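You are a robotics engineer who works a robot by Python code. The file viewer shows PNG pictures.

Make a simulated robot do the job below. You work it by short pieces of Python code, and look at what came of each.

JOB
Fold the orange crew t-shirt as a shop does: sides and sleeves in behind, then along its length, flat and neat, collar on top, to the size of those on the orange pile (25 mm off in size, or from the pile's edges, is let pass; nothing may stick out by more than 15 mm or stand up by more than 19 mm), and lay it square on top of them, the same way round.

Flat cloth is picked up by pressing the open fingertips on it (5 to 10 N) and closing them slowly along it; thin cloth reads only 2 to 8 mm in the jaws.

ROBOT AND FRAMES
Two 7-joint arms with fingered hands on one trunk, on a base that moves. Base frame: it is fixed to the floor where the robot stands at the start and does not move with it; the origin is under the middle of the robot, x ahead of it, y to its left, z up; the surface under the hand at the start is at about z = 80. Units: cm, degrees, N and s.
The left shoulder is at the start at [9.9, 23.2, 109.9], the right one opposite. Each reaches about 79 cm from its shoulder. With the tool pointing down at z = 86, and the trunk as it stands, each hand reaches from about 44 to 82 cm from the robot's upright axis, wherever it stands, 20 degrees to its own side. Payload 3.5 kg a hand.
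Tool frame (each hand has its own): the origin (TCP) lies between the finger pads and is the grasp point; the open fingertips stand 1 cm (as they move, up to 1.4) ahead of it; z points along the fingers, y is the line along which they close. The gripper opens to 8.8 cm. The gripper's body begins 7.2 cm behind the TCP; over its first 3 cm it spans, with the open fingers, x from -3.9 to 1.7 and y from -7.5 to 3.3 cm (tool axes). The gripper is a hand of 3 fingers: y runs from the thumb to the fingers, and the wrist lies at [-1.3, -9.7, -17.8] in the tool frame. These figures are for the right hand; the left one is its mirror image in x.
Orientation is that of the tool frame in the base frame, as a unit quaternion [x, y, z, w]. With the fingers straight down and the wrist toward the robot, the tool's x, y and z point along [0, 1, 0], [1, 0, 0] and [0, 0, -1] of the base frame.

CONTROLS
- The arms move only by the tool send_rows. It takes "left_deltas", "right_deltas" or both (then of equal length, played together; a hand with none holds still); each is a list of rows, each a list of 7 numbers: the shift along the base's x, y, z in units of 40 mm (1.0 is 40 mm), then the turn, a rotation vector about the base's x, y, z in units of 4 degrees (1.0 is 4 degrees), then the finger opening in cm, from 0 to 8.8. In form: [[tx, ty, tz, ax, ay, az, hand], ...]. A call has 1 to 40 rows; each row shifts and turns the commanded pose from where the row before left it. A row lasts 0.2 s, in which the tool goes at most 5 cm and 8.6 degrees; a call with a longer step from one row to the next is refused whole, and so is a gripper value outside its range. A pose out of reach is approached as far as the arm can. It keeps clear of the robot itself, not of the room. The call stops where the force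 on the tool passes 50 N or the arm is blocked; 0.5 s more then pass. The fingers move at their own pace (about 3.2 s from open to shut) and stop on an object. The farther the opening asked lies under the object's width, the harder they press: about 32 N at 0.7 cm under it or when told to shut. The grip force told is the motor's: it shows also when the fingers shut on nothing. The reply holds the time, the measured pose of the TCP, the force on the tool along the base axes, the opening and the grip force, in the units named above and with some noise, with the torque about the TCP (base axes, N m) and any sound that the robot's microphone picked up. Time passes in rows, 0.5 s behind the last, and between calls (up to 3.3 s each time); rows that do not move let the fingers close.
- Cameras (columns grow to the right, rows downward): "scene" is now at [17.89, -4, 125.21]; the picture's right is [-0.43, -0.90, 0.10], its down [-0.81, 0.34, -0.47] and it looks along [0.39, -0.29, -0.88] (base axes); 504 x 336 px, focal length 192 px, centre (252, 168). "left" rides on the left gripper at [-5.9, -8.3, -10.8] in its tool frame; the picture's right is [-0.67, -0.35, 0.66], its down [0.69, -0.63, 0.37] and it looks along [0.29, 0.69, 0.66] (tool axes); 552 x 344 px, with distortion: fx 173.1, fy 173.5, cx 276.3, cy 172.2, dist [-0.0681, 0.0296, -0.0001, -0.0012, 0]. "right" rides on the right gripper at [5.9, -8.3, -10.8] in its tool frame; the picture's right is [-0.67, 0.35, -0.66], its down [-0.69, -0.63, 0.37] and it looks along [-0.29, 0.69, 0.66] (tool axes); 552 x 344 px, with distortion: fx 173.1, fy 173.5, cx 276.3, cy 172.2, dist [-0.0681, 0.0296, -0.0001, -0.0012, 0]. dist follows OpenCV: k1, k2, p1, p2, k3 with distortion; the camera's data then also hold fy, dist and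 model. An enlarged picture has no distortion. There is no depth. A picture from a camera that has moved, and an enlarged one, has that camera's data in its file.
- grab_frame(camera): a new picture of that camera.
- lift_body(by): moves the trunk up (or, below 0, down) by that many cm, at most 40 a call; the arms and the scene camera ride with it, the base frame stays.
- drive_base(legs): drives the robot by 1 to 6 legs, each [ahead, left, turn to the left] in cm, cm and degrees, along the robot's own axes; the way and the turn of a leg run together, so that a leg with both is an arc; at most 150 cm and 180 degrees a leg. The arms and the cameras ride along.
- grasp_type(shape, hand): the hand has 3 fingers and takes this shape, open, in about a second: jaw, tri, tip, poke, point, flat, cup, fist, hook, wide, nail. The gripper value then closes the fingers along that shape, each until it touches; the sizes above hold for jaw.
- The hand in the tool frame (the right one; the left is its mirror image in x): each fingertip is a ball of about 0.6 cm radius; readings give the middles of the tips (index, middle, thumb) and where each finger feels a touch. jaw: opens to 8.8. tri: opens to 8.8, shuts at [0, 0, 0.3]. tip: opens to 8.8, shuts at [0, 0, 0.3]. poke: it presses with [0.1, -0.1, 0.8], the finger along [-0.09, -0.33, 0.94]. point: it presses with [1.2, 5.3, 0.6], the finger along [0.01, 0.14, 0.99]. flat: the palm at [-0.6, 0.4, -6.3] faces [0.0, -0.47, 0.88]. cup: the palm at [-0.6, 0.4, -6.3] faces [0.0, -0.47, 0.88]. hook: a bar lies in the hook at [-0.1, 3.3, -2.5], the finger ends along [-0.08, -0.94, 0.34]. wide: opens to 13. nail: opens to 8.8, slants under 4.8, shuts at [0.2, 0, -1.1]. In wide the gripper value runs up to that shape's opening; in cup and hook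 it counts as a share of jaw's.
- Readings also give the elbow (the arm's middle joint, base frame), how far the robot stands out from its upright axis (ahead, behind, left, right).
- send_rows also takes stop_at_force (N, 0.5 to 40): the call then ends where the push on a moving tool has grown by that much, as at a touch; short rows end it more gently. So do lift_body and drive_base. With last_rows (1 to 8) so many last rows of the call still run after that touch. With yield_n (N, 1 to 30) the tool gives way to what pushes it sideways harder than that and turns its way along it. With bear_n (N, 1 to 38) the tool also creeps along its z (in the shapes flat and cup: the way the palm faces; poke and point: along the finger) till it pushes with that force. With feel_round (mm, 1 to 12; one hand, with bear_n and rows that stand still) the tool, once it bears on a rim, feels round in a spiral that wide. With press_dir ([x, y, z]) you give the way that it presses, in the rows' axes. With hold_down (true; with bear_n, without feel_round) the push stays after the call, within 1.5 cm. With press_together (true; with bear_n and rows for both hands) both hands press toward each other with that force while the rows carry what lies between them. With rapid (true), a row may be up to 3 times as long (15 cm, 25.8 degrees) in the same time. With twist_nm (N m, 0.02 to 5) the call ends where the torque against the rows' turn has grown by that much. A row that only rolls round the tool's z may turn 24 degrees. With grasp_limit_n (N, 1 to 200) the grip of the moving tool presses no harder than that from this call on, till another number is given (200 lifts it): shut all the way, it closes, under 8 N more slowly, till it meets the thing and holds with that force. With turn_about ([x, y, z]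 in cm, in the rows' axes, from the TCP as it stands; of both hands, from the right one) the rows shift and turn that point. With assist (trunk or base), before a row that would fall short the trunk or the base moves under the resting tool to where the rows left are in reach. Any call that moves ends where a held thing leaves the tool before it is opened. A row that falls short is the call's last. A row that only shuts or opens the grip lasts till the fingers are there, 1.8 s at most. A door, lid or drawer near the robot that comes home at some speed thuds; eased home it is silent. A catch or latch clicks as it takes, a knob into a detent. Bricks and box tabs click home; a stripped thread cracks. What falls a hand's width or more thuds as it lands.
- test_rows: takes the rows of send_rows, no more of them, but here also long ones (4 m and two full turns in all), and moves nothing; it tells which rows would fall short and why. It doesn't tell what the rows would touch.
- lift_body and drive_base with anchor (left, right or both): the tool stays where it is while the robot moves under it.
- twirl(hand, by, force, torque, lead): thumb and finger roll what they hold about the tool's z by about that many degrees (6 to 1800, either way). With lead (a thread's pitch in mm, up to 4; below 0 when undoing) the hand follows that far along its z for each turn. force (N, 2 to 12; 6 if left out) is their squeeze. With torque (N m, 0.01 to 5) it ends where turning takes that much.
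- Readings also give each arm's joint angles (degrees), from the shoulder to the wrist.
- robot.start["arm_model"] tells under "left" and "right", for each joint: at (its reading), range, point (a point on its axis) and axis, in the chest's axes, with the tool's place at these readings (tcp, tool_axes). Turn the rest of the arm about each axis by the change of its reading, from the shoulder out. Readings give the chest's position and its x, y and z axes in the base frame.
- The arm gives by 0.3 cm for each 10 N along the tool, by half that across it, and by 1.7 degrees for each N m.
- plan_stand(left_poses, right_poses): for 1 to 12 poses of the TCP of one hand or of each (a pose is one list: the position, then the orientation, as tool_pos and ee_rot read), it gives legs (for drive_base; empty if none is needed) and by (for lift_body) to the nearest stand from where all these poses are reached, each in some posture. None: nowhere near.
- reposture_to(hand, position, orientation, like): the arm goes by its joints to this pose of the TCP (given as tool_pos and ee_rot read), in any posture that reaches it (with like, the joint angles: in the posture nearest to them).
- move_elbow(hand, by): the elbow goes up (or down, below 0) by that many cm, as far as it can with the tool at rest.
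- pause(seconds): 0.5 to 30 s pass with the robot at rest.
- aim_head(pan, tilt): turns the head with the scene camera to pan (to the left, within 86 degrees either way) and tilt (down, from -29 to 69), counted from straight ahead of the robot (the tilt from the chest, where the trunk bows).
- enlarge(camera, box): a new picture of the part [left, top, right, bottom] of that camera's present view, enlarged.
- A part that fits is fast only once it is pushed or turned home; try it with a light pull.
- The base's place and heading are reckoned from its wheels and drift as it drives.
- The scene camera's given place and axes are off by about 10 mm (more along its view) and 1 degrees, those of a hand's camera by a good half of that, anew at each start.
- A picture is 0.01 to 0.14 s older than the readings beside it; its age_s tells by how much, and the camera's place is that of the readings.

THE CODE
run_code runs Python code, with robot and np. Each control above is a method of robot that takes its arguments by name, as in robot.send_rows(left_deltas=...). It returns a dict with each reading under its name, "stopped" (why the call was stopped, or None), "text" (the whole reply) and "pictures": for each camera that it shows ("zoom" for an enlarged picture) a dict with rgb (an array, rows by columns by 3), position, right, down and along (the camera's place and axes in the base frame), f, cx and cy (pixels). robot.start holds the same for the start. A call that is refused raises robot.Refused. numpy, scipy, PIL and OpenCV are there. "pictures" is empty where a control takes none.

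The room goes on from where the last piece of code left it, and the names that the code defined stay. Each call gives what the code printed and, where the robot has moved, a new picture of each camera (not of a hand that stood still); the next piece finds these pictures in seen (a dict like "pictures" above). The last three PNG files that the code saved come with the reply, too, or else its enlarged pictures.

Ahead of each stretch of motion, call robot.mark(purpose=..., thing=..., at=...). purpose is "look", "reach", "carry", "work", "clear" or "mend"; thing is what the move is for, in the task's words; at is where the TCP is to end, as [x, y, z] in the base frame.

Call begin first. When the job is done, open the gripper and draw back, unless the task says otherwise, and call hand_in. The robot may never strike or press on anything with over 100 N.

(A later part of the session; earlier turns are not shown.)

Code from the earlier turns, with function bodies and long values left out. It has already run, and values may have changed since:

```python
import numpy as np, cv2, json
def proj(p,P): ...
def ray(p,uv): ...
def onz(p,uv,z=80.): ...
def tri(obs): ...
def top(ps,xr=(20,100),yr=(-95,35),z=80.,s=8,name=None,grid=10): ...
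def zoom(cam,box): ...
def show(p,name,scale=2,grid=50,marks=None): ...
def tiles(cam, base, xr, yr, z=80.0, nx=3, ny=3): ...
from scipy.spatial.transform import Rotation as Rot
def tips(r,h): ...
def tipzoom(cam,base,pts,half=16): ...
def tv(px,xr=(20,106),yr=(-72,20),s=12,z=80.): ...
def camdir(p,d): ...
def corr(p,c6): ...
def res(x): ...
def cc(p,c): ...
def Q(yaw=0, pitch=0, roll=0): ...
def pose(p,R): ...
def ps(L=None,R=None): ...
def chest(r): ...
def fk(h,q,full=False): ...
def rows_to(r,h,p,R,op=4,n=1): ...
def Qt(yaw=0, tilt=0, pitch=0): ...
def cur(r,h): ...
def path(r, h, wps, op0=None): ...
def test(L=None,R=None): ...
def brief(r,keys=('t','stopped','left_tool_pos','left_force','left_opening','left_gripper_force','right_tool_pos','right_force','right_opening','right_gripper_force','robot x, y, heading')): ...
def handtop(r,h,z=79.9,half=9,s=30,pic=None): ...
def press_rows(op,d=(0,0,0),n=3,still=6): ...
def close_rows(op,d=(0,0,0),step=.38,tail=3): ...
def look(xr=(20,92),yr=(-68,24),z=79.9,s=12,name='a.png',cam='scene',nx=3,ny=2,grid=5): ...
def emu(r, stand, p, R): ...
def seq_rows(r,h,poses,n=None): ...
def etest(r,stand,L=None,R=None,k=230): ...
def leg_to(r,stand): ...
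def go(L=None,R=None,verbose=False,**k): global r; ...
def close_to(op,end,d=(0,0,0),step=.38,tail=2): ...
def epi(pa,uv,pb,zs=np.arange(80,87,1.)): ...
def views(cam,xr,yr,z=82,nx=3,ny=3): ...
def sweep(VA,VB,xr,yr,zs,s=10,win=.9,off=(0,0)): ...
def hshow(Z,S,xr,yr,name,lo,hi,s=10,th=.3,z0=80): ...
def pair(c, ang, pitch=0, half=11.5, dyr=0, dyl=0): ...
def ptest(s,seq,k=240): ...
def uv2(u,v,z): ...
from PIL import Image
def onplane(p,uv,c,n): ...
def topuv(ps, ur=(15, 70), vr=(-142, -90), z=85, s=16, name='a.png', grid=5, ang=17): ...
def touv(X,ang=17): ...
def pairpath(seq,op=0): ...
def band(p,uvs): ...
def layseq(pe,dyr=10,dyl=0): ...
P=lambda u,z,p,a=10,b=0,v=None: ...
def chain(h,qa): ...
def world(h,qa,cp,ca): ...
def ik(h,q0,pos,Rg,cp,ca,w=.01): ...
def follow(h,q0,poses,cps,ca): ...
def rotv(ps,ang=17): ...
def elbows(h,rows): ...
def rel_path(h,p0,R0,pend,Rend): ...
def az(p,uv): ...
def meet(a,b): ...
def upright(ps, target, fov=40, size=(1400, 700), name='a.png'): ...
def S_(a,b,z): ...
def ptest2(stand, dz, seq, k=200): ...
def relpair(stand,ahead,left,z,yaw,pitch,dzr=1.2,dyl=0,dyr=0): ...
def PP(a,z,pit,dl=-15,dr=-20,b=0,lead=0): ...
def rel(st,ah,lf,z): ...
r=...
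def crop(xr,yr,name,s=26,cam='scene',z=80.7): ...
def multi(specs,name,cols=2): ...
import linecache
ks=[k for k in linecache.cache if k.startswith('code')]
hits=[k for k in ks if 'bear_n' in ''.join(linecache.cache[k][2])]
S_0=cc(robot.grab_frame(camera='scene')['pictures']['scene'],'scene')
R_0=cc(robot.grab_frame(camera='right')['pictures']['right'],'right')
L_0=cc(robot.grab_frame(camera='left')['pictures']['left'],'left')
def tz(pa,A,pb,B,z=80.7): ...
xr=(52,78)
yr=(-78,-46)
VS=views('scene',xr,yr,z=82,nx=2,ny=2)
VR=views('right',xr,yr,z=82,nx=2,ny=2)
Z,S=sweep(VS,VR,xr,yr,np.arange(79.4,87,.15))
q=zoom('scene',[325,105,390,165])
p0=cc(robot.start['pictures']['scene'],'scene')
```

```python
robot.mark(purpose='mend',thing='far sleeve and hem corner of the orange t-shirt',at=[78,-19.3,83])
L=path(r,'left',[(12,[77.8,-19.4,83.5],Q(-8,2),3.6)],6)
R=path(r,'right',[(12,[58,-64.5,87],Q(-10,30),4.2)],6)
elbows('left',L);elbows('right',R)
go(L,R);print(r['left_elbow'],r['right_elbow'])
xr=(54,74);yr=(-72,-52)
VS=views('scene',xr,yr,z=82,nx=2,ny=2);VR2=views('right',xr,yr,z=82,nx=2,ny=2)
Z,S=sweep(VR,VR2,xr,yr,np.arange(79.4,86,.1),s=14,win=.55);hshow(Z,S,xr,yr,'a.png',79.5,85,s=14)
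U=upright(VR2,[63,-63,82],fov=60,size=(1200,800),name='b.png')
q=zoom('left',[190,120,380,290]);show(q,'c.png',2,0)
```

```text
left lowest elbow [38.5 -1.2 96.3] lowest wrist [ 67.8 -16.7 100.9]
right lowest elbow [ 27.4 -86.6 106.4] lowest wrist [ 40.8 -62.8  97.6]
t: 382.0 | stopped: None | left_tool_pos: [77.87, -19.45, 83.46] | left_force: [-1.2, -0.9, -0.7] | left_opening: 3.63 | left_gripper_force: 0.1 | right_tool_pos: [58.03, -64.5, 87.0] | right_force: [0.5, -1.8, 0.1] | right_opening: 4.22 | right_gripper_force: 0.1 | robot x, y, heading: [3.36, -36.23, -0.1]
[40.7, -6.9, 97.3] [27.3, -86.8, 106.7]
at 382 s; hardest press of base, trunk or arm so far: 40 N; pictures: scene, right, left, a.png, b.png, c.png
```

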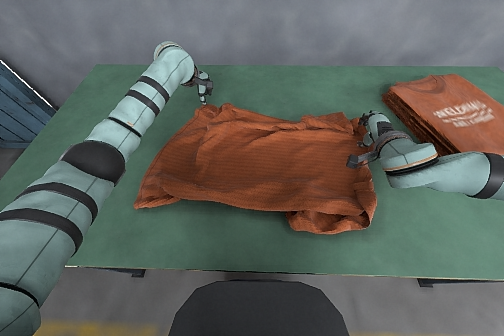

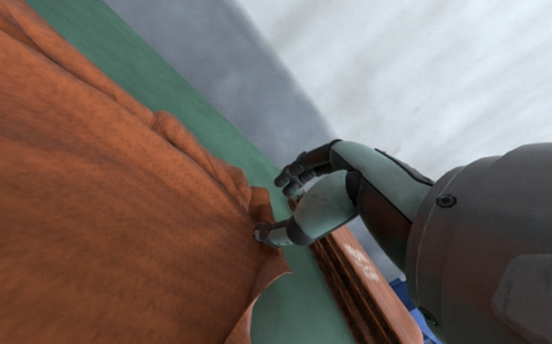

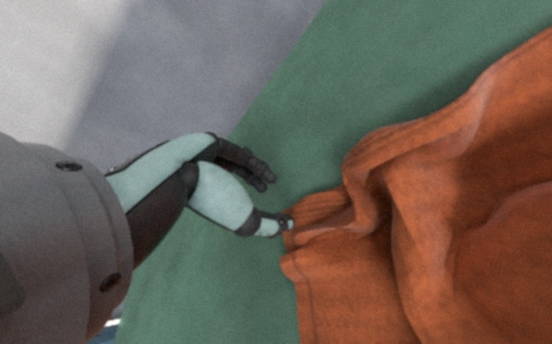

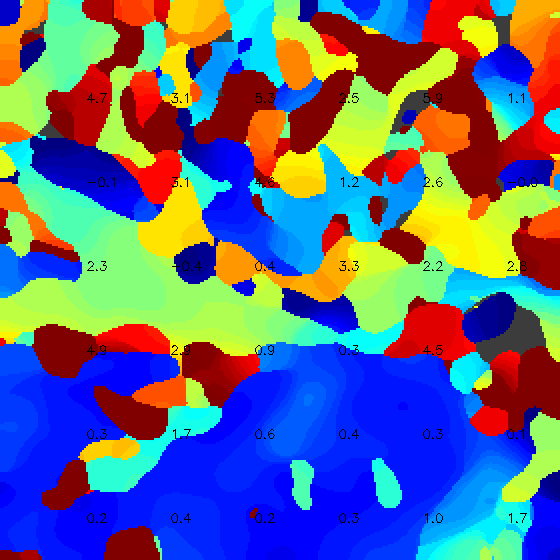

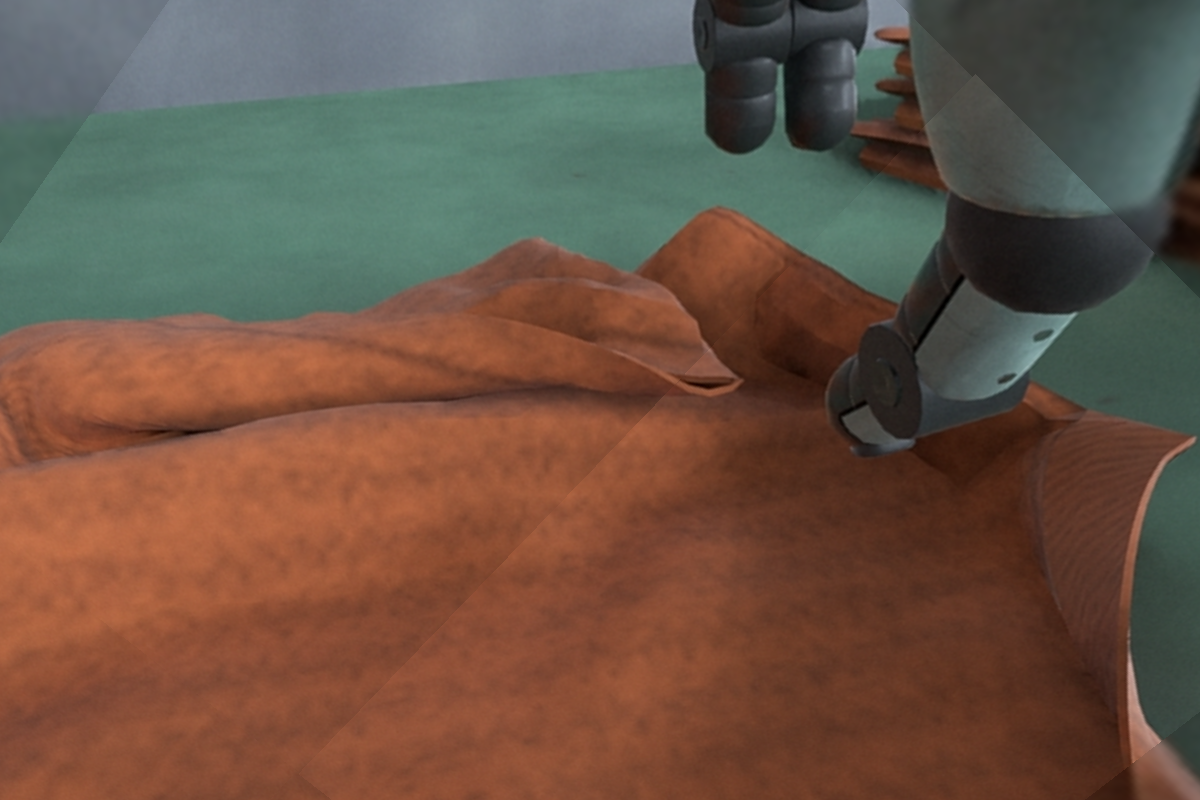

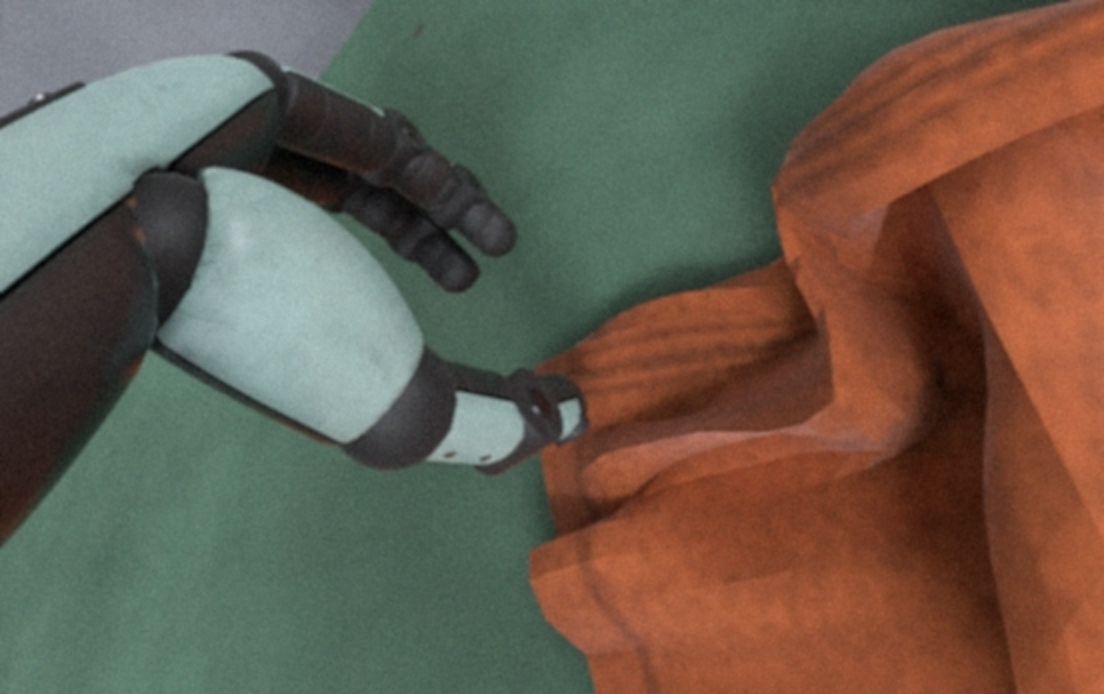

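```python
Rq=Q(-8,40);yt=Rq.apply([0,1,0]);zt=Rq.apply([0,0,1])
def tcp_for_thumb(th,op): return np.array(th)+yt*(op/2+.65)-zt*.3
A1=tcp_for_thumb([59.3,-63.9,81.5],4);A2=tcp_for_thumb([62.6,-64.3,81.4],4);print(A1,A2)
R=path(r,'right',[(6,A1,Rq,4),(11,A2,Rq,4)],4.2)
L=path(r,'left',[(11,[78.4,-19.7,81.5],Q(-8,0),3.2)],3.6)
go(L,R)
r=robot.send_rows(left_deltas=press_rows(3.2,(0,0,-.3),n=1,still=5),bear_n=6);brief(r)
a=zoom('left',[200,140,360,280]);b=zoom('right',[190,140,350,280]);Image.fromarray(np.hstack([a['rgb'],b['rgb']])).resize((1656,520)).save('a.png')
```

```text
[ 61.11930217 -64.15568625  83.4332005 ] [ 64.41930217 -64.55568625  83.3332005 ]
t: 384.6 | stopped: None | left_tool_pos: [78.39, -19.62, 81.51] | left_force: [0.2, -0.6, -2.5] | left_opening: 3.12 | left_gripper_force: 0.1 | right_tool_pos: [64.34, -64.56, 83.34] | right_force: [-1.8, -0.7, -0.4] | right_opening: 4.13 | right_gripper_force: 0.0 | robot x, y, heading: [3.36, -36.23, -0.1]
t: 386.1 | stopped: None | left_tool_pos: [78.36, -19.7, 81.09] | left_force: [1.3, 0.5, 6.6] | left_opening: 3.18 | left_gripper_force: 0.0 | right_tool_pos: [64.29, -64.59, 83.32] | right_force: [-2.3, -1.0, -0.3] | right_opening: 4.13 | right_gripper_force: 0.1 | robot x, y, heading: [3.36, -36.23, -0.1]
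at 386 s; hardest press of base, trunk or arm so far: 40 N; pictures: scene, right, left, a.png
```

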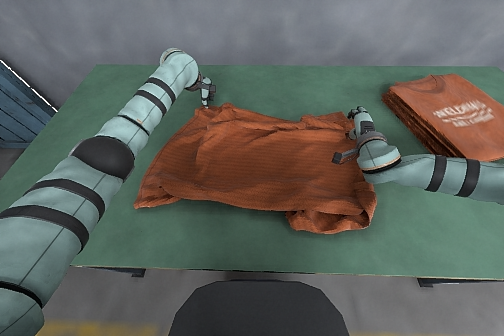

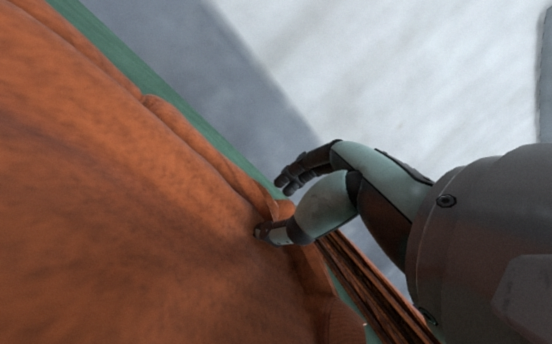

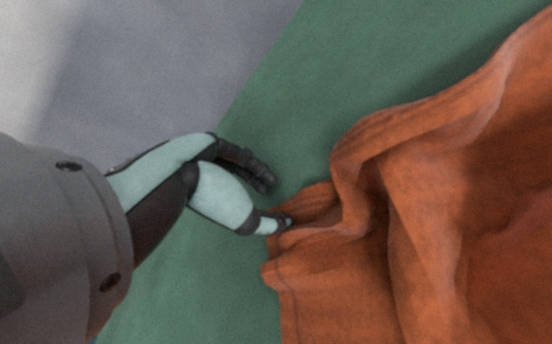

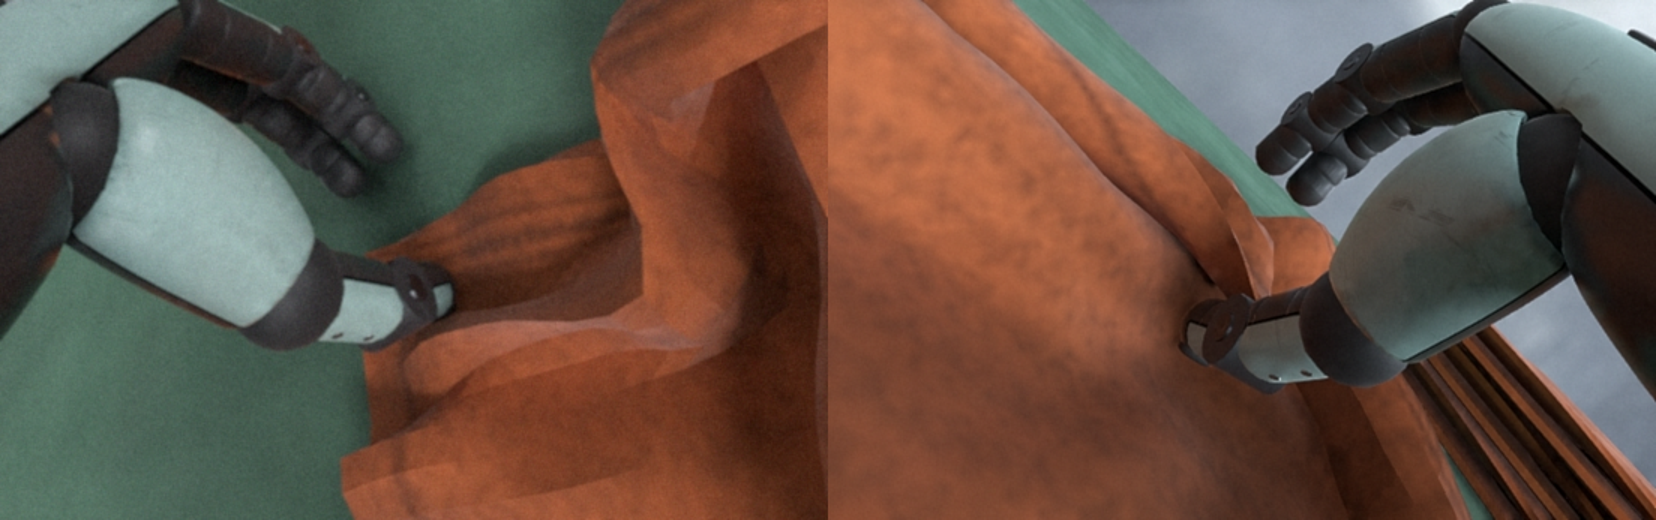

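```python
R=close_to(4,0,(-.3,0,.1),step=.37,tail=3);L=close_to(3.2,0,(-.7,0,0),step=3.2/11+1e-3,tail=3);print(len(L),len(R))
go(L,R,grasp_limit_n=12);print(r['left_fingertips'],r['right_fingertips'])
a=zoom('left',[200,140,360,280]);b=zoom('right',[190,140,350,280]);Image.fromarray(np.hstack([a['rgb'],b['rgb']])).resize((1656,520)).save('a.png')
```

```text
14 14
t: 391.9 | stopped: None | left_tool_pos: [77.73, -19.73, 80.9] | left_force: [1.3, -0.7, 1.6] | left_opening: 0.83 | left_gripper_force: 11.6 | right_tool_pos: [64.13, -64.5, 83.47] | right_force: [-0.8, -1.4, -0.6] | right_opening: 0.77 | right_gripper_force: 12.2 | robot x, y, heading: [3.36, -36.23, -0.1]
[[-0.47, 0.83, 0.15], [0.9, 0.68, 0.19], [0.05, -0.3, 0.03]] [[0.5, 0.87, 0.28], [-1.02, 0.86, 0.2], [0.12, -0.48, 0.09]]
at 392 s; hardest press of base, trunk or arm so far: 40 N; pictures: scene, right, left, a.png
```

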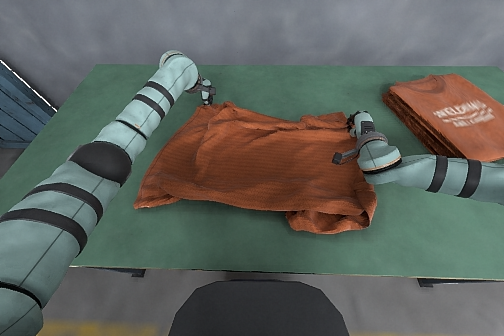

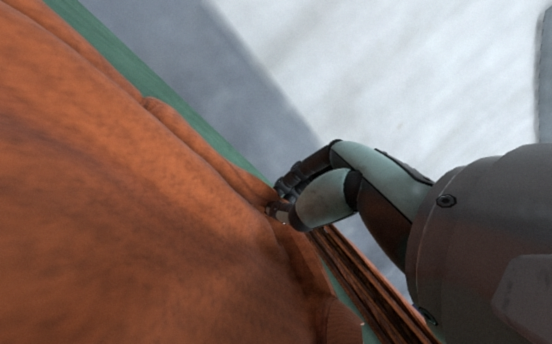

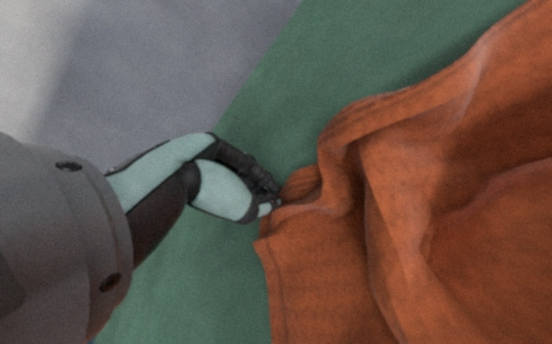

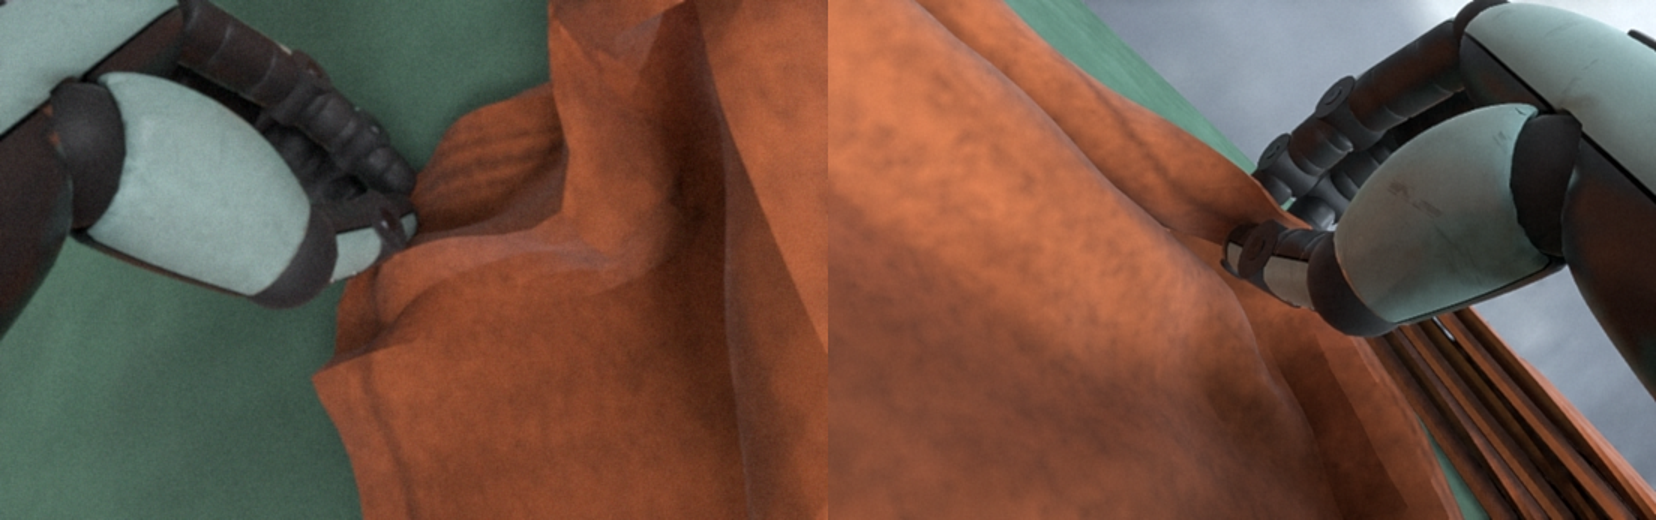

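```python
robot.mark(purpose='mend',thing='far side and sleeve of the orange t-shirt: pull flat',at=[84,-54,95])
L=path(r,'left',[(4,[77.8,-19,84],Q(-8,4),0),(12,[78.5,-11,89],Q(-3,14),0),(20,[80.5,-3,90],Q(0,20),0)],0)
R=path(r,'right',[(4,[65,-64,87.5],Q(-8,36),0),(12,[74,-60,95],Q(-10,28),0),(20,[84,-54.3,95],Q(-10,24),0)],0)
elbows('left',L);elbows('right',R)
go(L,R,grasp_limit_n=12);print(r['left_elbow'],r['right_elbow'])
T=look(xr=(20,100),yr=(-85,15),z=80.5,s=12,name='a.png')
```

```text
left lowest elbow [38.4 -0.6 96.7] lowest wrist [ 68.  -17.   98.9]
right lowest elbow [ 30.  -84.6 102.6] lowest wrist [ 45.5 -63.1  91.7]
t: 397.0 | stopped: None | left_tool_pos: [80.5, -2.86, 89.73] | left_force: [0.3, -0.1, -1.2] | left_opening: 0.83 | left_gripper_force: 12.2 | right_tool_pos: [83.97, -54.37, 94.99] | right_force: [0.0, -1.1, -0.7] | right_opening: 0.77 | right_gripper_force: 11.7 | robot x, y, heading: [3.36, -36.23, -0.1]
[37.0, 2.1, 97.5] [42.6, -67.6, 108.3]
at 397 s; hardest press of base, trunk or arm so far: 40 N; pictures: scene, right, left, a.png
```

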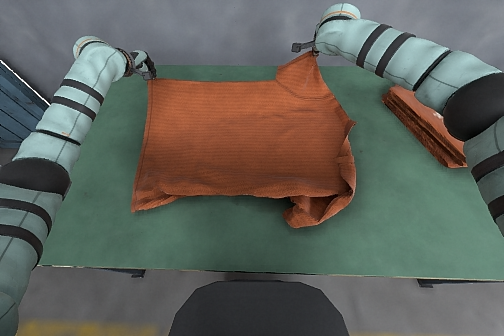

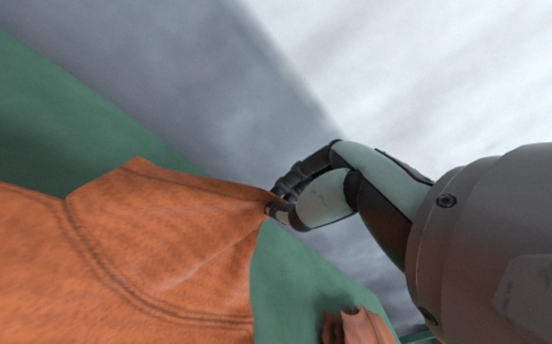

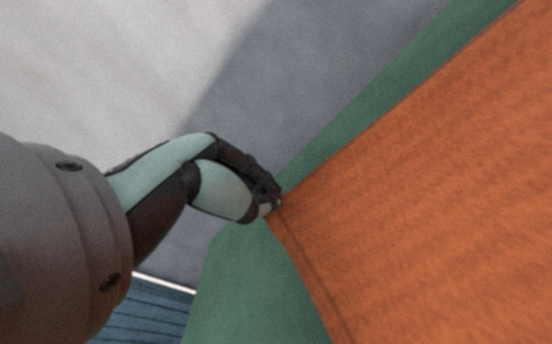

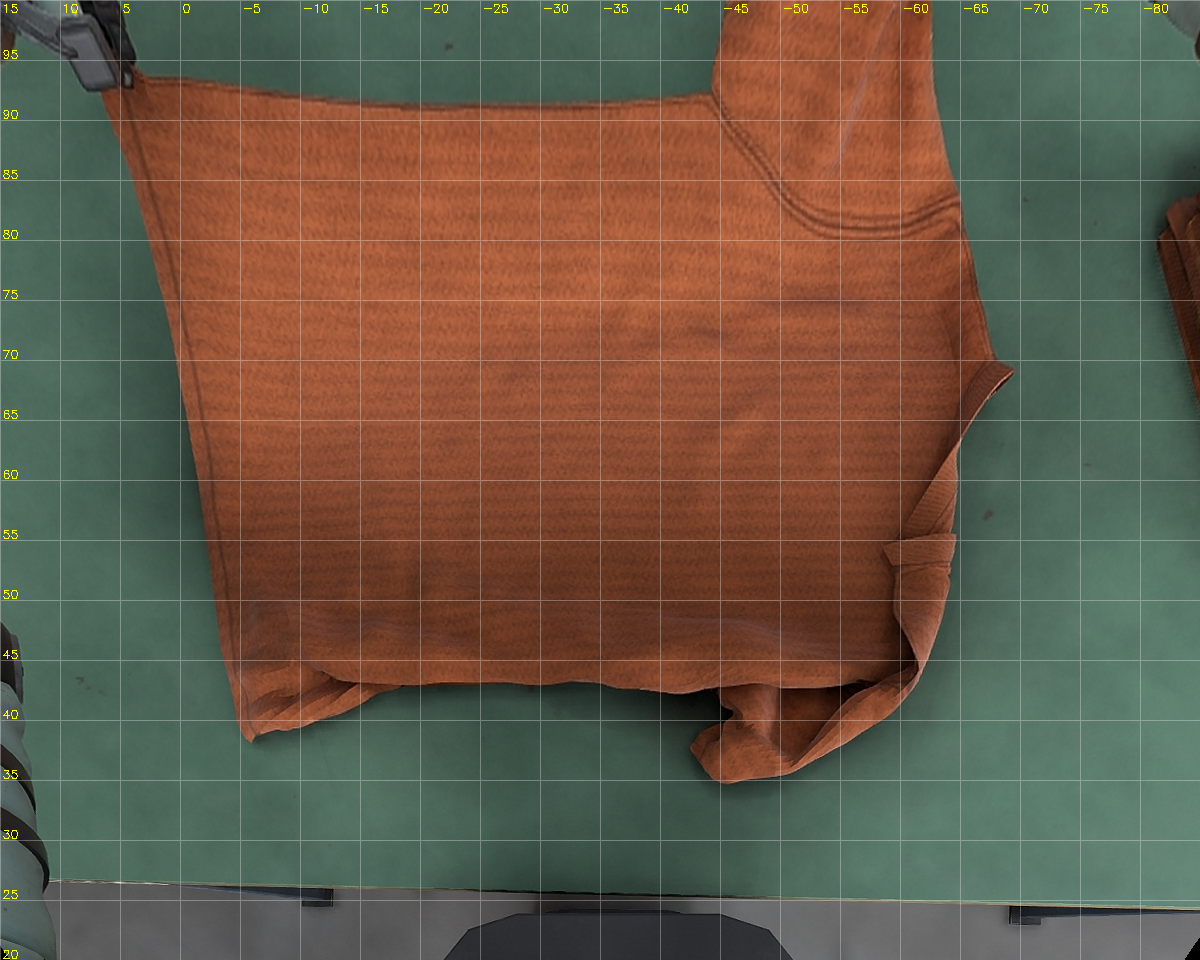

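```python
Sz=cc(zoom('scene',[262,45,372,140]),'scene');Rz=cc(zoom('right',[40,140,290,344]),'right')
show(Sz,'a.png',2,50);show(Rz,'b.png',2,50)
```

```text
at 397 s; hardest press of base, trunk or arm so far: 40 N; pictures: a.png, b.png
```

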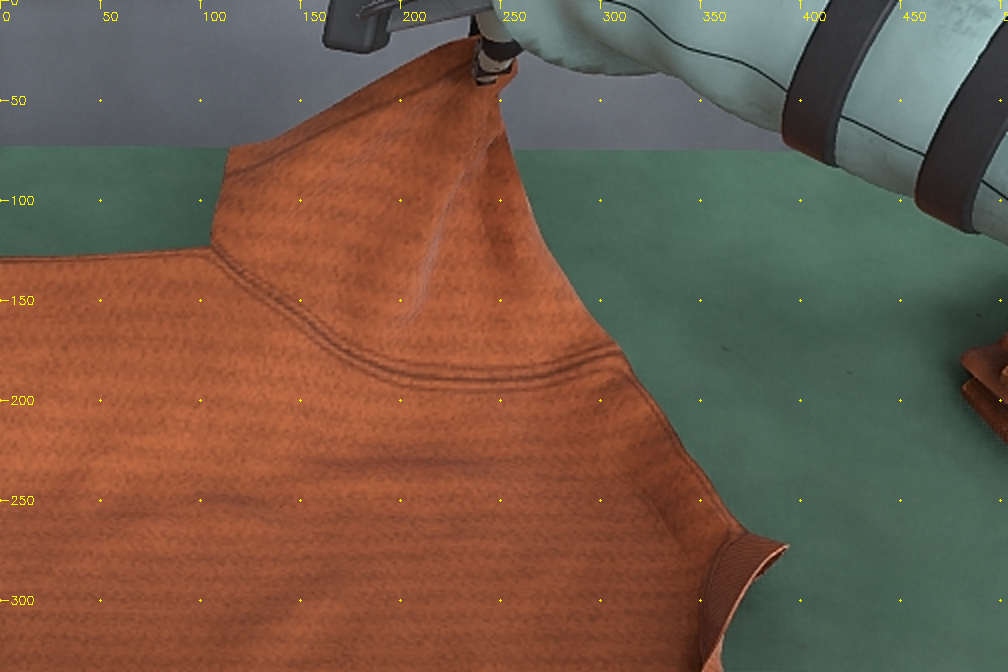

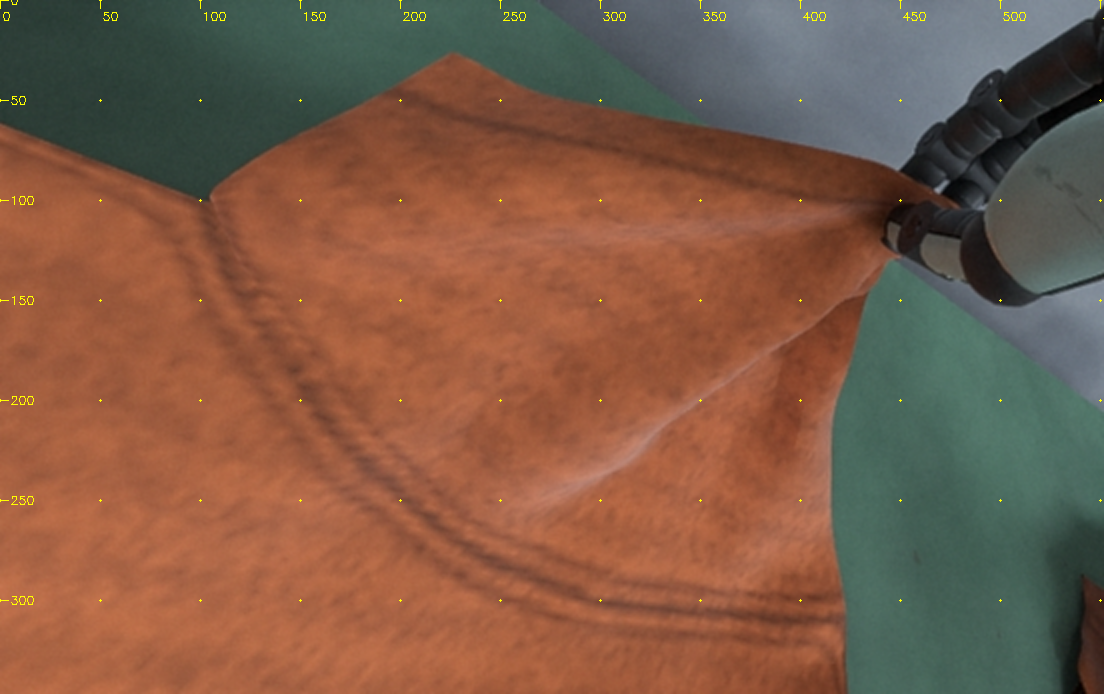

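```python
for nm,a,b in [('armpit',(106,123),(104,101)),('shoulder tip',(311,176),(422,311)),('cuff low',(115,74),(227,27))]:
    X,e=tri([(Sz,a),(Rz,b)]);print(nm,X.round(1),e)
print([onz(Sz,(372,266),z).round(1) for z in (81,82,83,84)])
print(T[0]['position'])
xr=(45,85);yr=(-45,5)
VS=views('scene',xr,yr,z=83,nx=3,ny=2);VL=views('left',xr,yr,z=83,nx=2,ny=2)
Z,S=sweep(VS,VL,xr,yr,np.arange(79.4,92,.2),s=8);hshow(Z,S,xr,yr,'a.png',79.5,91,s=8)
```

```text
armpit [ 81.1 -42.9  87.9] [0.05, 0.05]
shoulder tip [ 79.9 -63.5  82.9] [0.03, 0.03]
cuff low [ 84.9 -43.7  90.4] [0.02, 0.02]
[array([ 69.5, -67.5,  81. ]), array([ 68.5, -66.8,  82. ]), array([ 67.4, -66.1,  83. ]), array([ 66.4, -65.4,  84. ])]
[ 22.69264253 -35.61782683 126.23454607]
at 397 s; hardest press of base, trunk or arm so far: 40 N; pictures: a.png
```

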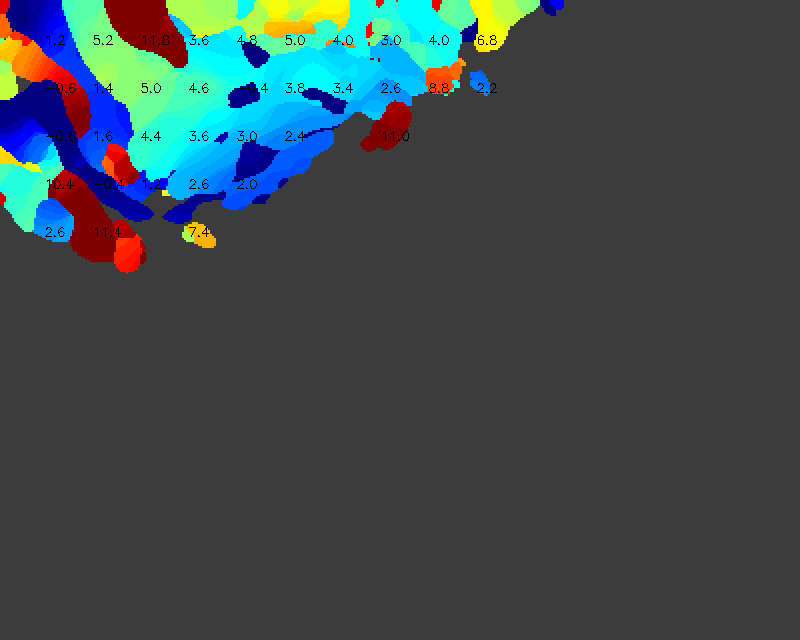

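```python
robot.mark(purpose='work',thing='far side and sleeve of the orange t-shirt: fold in',at=[55,-52.3,84])
L=path(r,'left',[(7,[73,-2.7,91.3],Q(0,24),0),(14,[67.5,-2.6,88.5],Q(0,30),0),(21,[65.2,-2.6,83.6],Q(0,35),0)],0)
R=path(r,'right',[(7,[73.5,-53.2,100],Q(-8,28),0),(14,[61,-52.5,96],Q(-6,34),0),(21,[55,-52.3,84.6],Q(-5,38),0)],0)
elbows('left',L);elbows('right',R)
go(L,R,grasp_limit_n=12);print(r['left_elbow'],r['right_elbow'])
T=look(xr=(25,85),yr=(-80,10),z=81,s=14,name='a.png')
```

```text
left lowest elbow [20.5  7.9 86.7] lowest wrist [47.1 -1.3 92.6]
right lowest elbow [ 34.4 -79.7  99.7] lowest wrist [ 36.4 -51.9  92.7]
t: 402.6 | stopped: None | left_tool_pos: [65.14, -2.66, 83.64] | left_force: [0.7, 0.7, -0.5] | left_opening: 0.83 | left_gripper_force: 12.2 | right_tool_pos: [55.01, -52.29, 84.6] | right_force: [0.2, -0.8, 0.5] | right_opening: 0.77 | right_gripper_force: 11.7 | robot x, y, heading: [3.36, -36.23, -0.1]
[20.2, 8.2, 87.1] [34.6, -79.7, 100.1]
at 403 s; hardest press of base, trunk or arm so far: 40 N; pictures: scene, right, left, a.png
```

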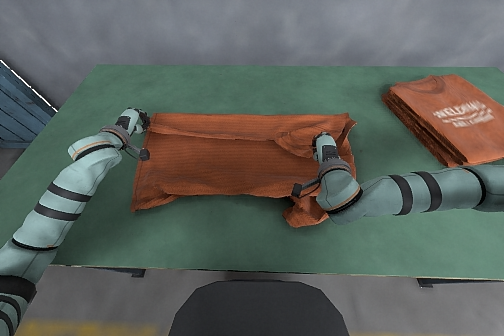

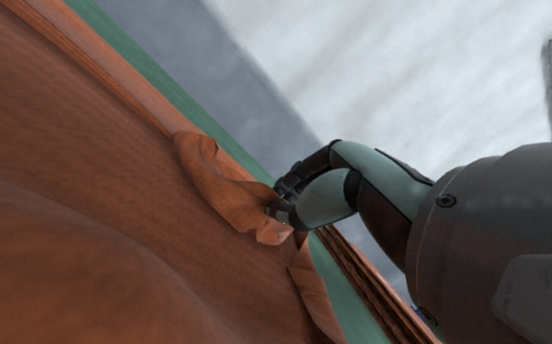

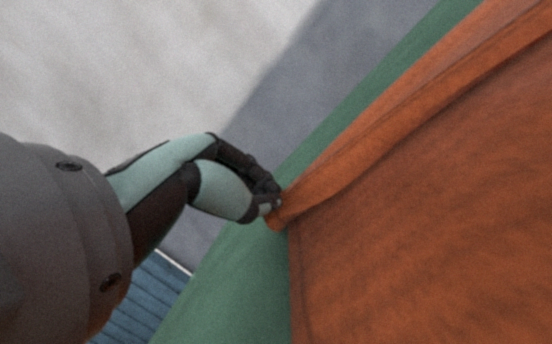

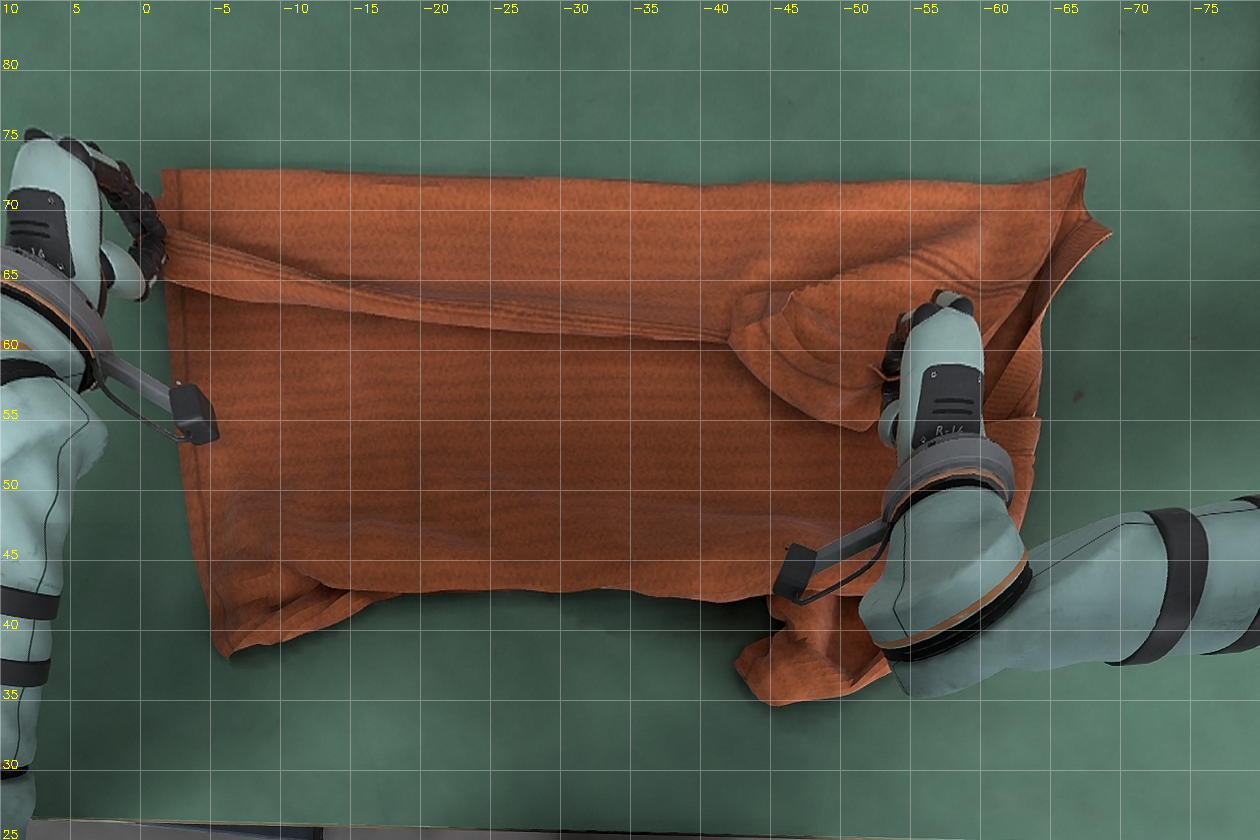

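```python
r=robot.move_elbow(hand='left',by=16);print(r['left_elbow'],r['left_joint angles'],r['left_opening'])
def lowest(h,rows):
    p,Rg=cur(r,h);qa=np.array(r[h+'_joint angles'],float);out=[]
    for w in rows:
        p=p+4*np.array(w[:3]);Rg=Rot.from_rotvec(np.radians(4*np.array(w[3:6])))*Rg
        qa,e=ik(h,qa,p,Rg,r['chest position'],r['chest axes']);pts,_=world(h,qa,r['chest position'],r['chest axes']);out.append(pts[3])
    out=np.array(out);return out[out[:,2].argmin()]
def go2(L=None,R=None,zmin=92,**k):
    for h,rows in(('left',L),('right',R)):
        if rows:
            e=lowest(h,rows)
            if e[2]<zmin and e[0]>12: print('NOT SENT: elbow',h,e.round(1));return False
    ok=go(L,R,**k);print('elbows',r['left_elbow'],r['right_elbow']);return ok
L=path(r,'left',[(10,[63.0,-2.7,82.4],Q(0,32),0)],0)
R=path(r,'right',[(10,[50.8,-51.5,82.6],Q(-5,36),0)],0)
go2(L,R,grasp_limit_n=12)
T=look(xr=(35,80),yr=(-75,5),z=81,s=16,name='a.png')
q=zoom('right',[120,80,330,280]);show(q,'b.png',2,0)
```

```text
[25.1, 14.6, 103.1] [47.9, 79.1, -56.5, 109.3, 1.7, -47.0, 112.0] 0.83
t: 406.9 | stopped: None | left_tool_pos: [63.02, -2.66, 82.48] | left_force: [0.6, 0.4, -0.2] | left_opening: 0.83 | left_gripper_force: 11.9 | right_tool_pos: [50.79, -51.5, 82.62] | right_force: [0.4, -1.2, 1.2] | right_opening: 0.77 | right_gripper_force: 12.0 | robot x, y, heading: [3.36, -36.23, -0.1]
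elbows [24.3, 15.0, 103.8] [33.3, -79.3, 96.6]
at 407 s; hardest press of base, trunk or arm so far: 40 N; pictures: scene, right, left, a.png, b.png
```

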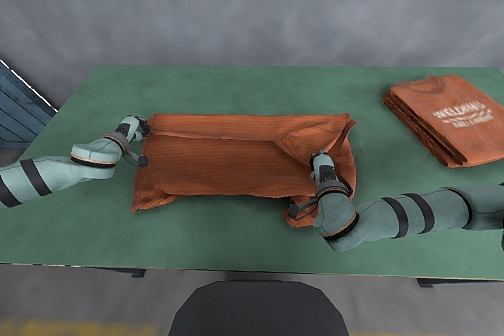

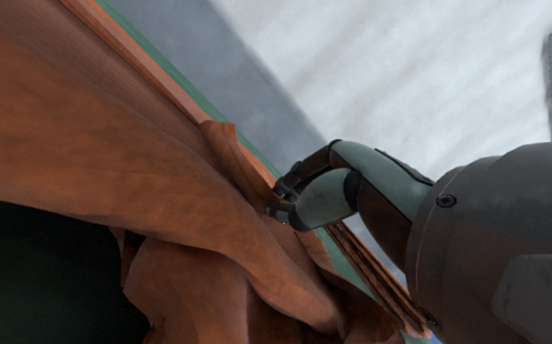

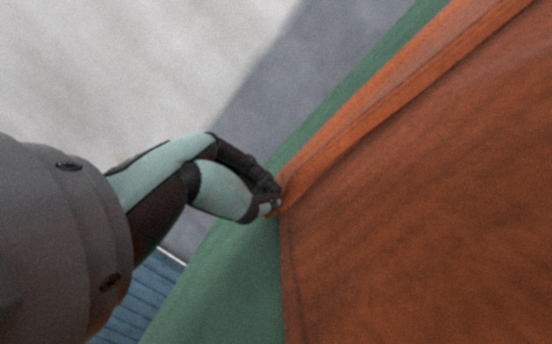

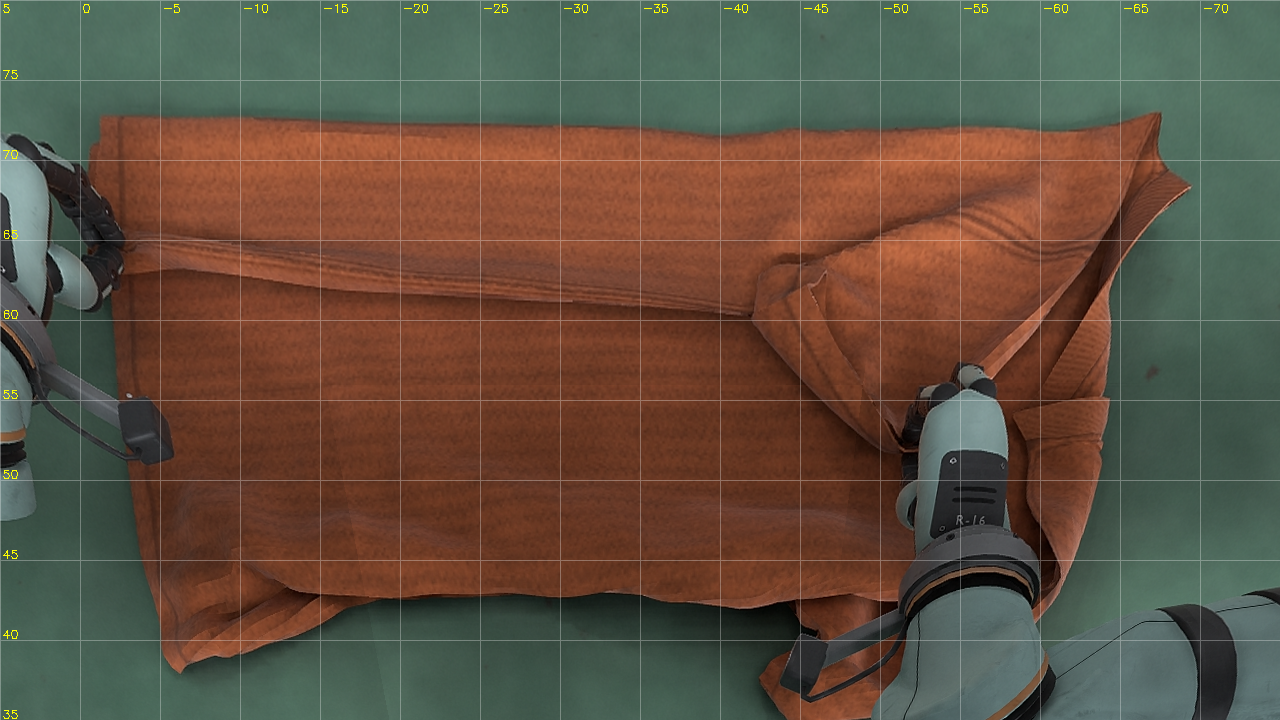

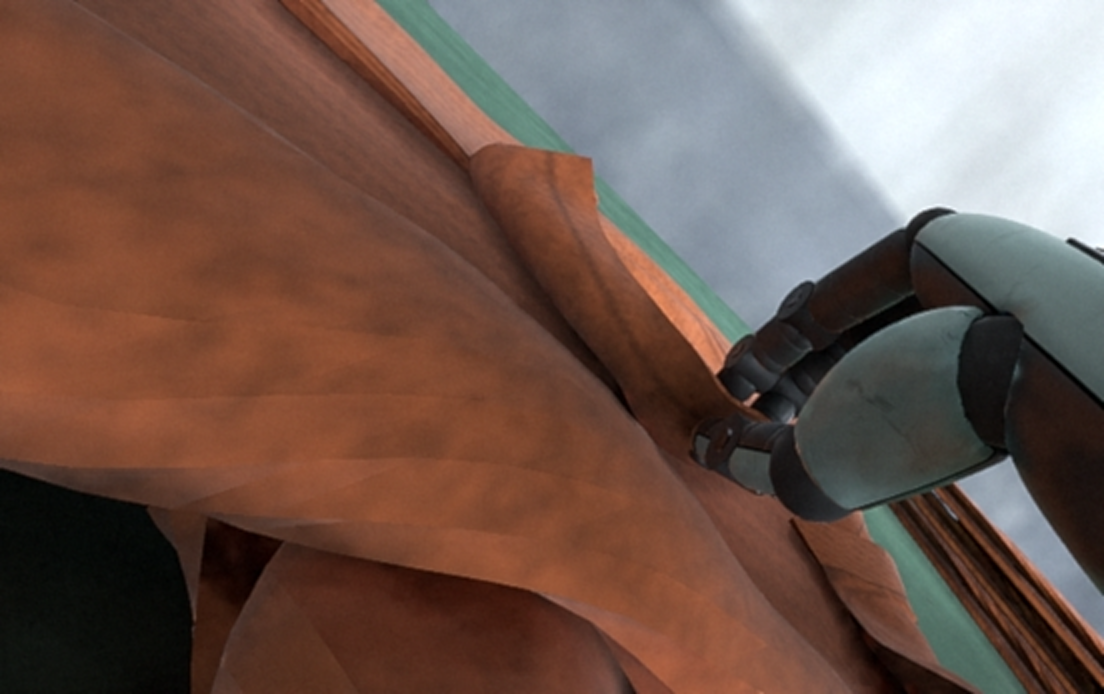

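```python
pl,Rl=cur(r,'left');pr,Rr=cur(r,'right')
robot.mark(purpose='clear',thing='far side of the orange t-shirt',at=[52,-50,91])
L=path(r,'left',[(5,pl+[-.3,0,.7],Rl,3),(9,pl+[-3.2,0,1.6],Rl,3.2),(16,[56,-1,93],Q(0,15),3.2)],.6)
R=path(r,'right',[(5,pr+[-.3,0,.9],Rr,3),(9,pr+[-3,0,3],Rr,3.2),(16,[53,-53,92],Q(0,12),3.2)],.6)
go2(L,R);print(r['left_fingertips'],r['right_fingertips'])
xr=(42,78);yr=(-72,-34)
VS=views('scene',xr,yr,z=82,nx=2,ny=2);VR=views('right',xr,yr,z=82,nx=2,ny=2)
Z,S=sweep(VS,VR,xr,yr,np.arange(79.4,87,.15));hshow(Z,S,xr,yr,'b.png',79.5,86)
top(VS,xr=(30,80),yr=(-75,5),z=81,s=16,name='a.png',grid=5)
upright(VR,[60,-50,82],fov=70,size=(1200,700),name='c.png');
```

```text
NOT SENT: elbow right [ 12.4 -55.9  77.7]
[[-0.47, 0.83, 0.15], [0.9, 0.68, 0.19], [-0.01, -0.21, -0.01]] [[0.5, 0.87, 0.28], [-1.02, 0.86, 0.2], [0.12, -0.48, 0.09]]
at 407 s; hardest press of base, trunk or arm so far: 40 N; pictures: b.png, a.png, c.png
```

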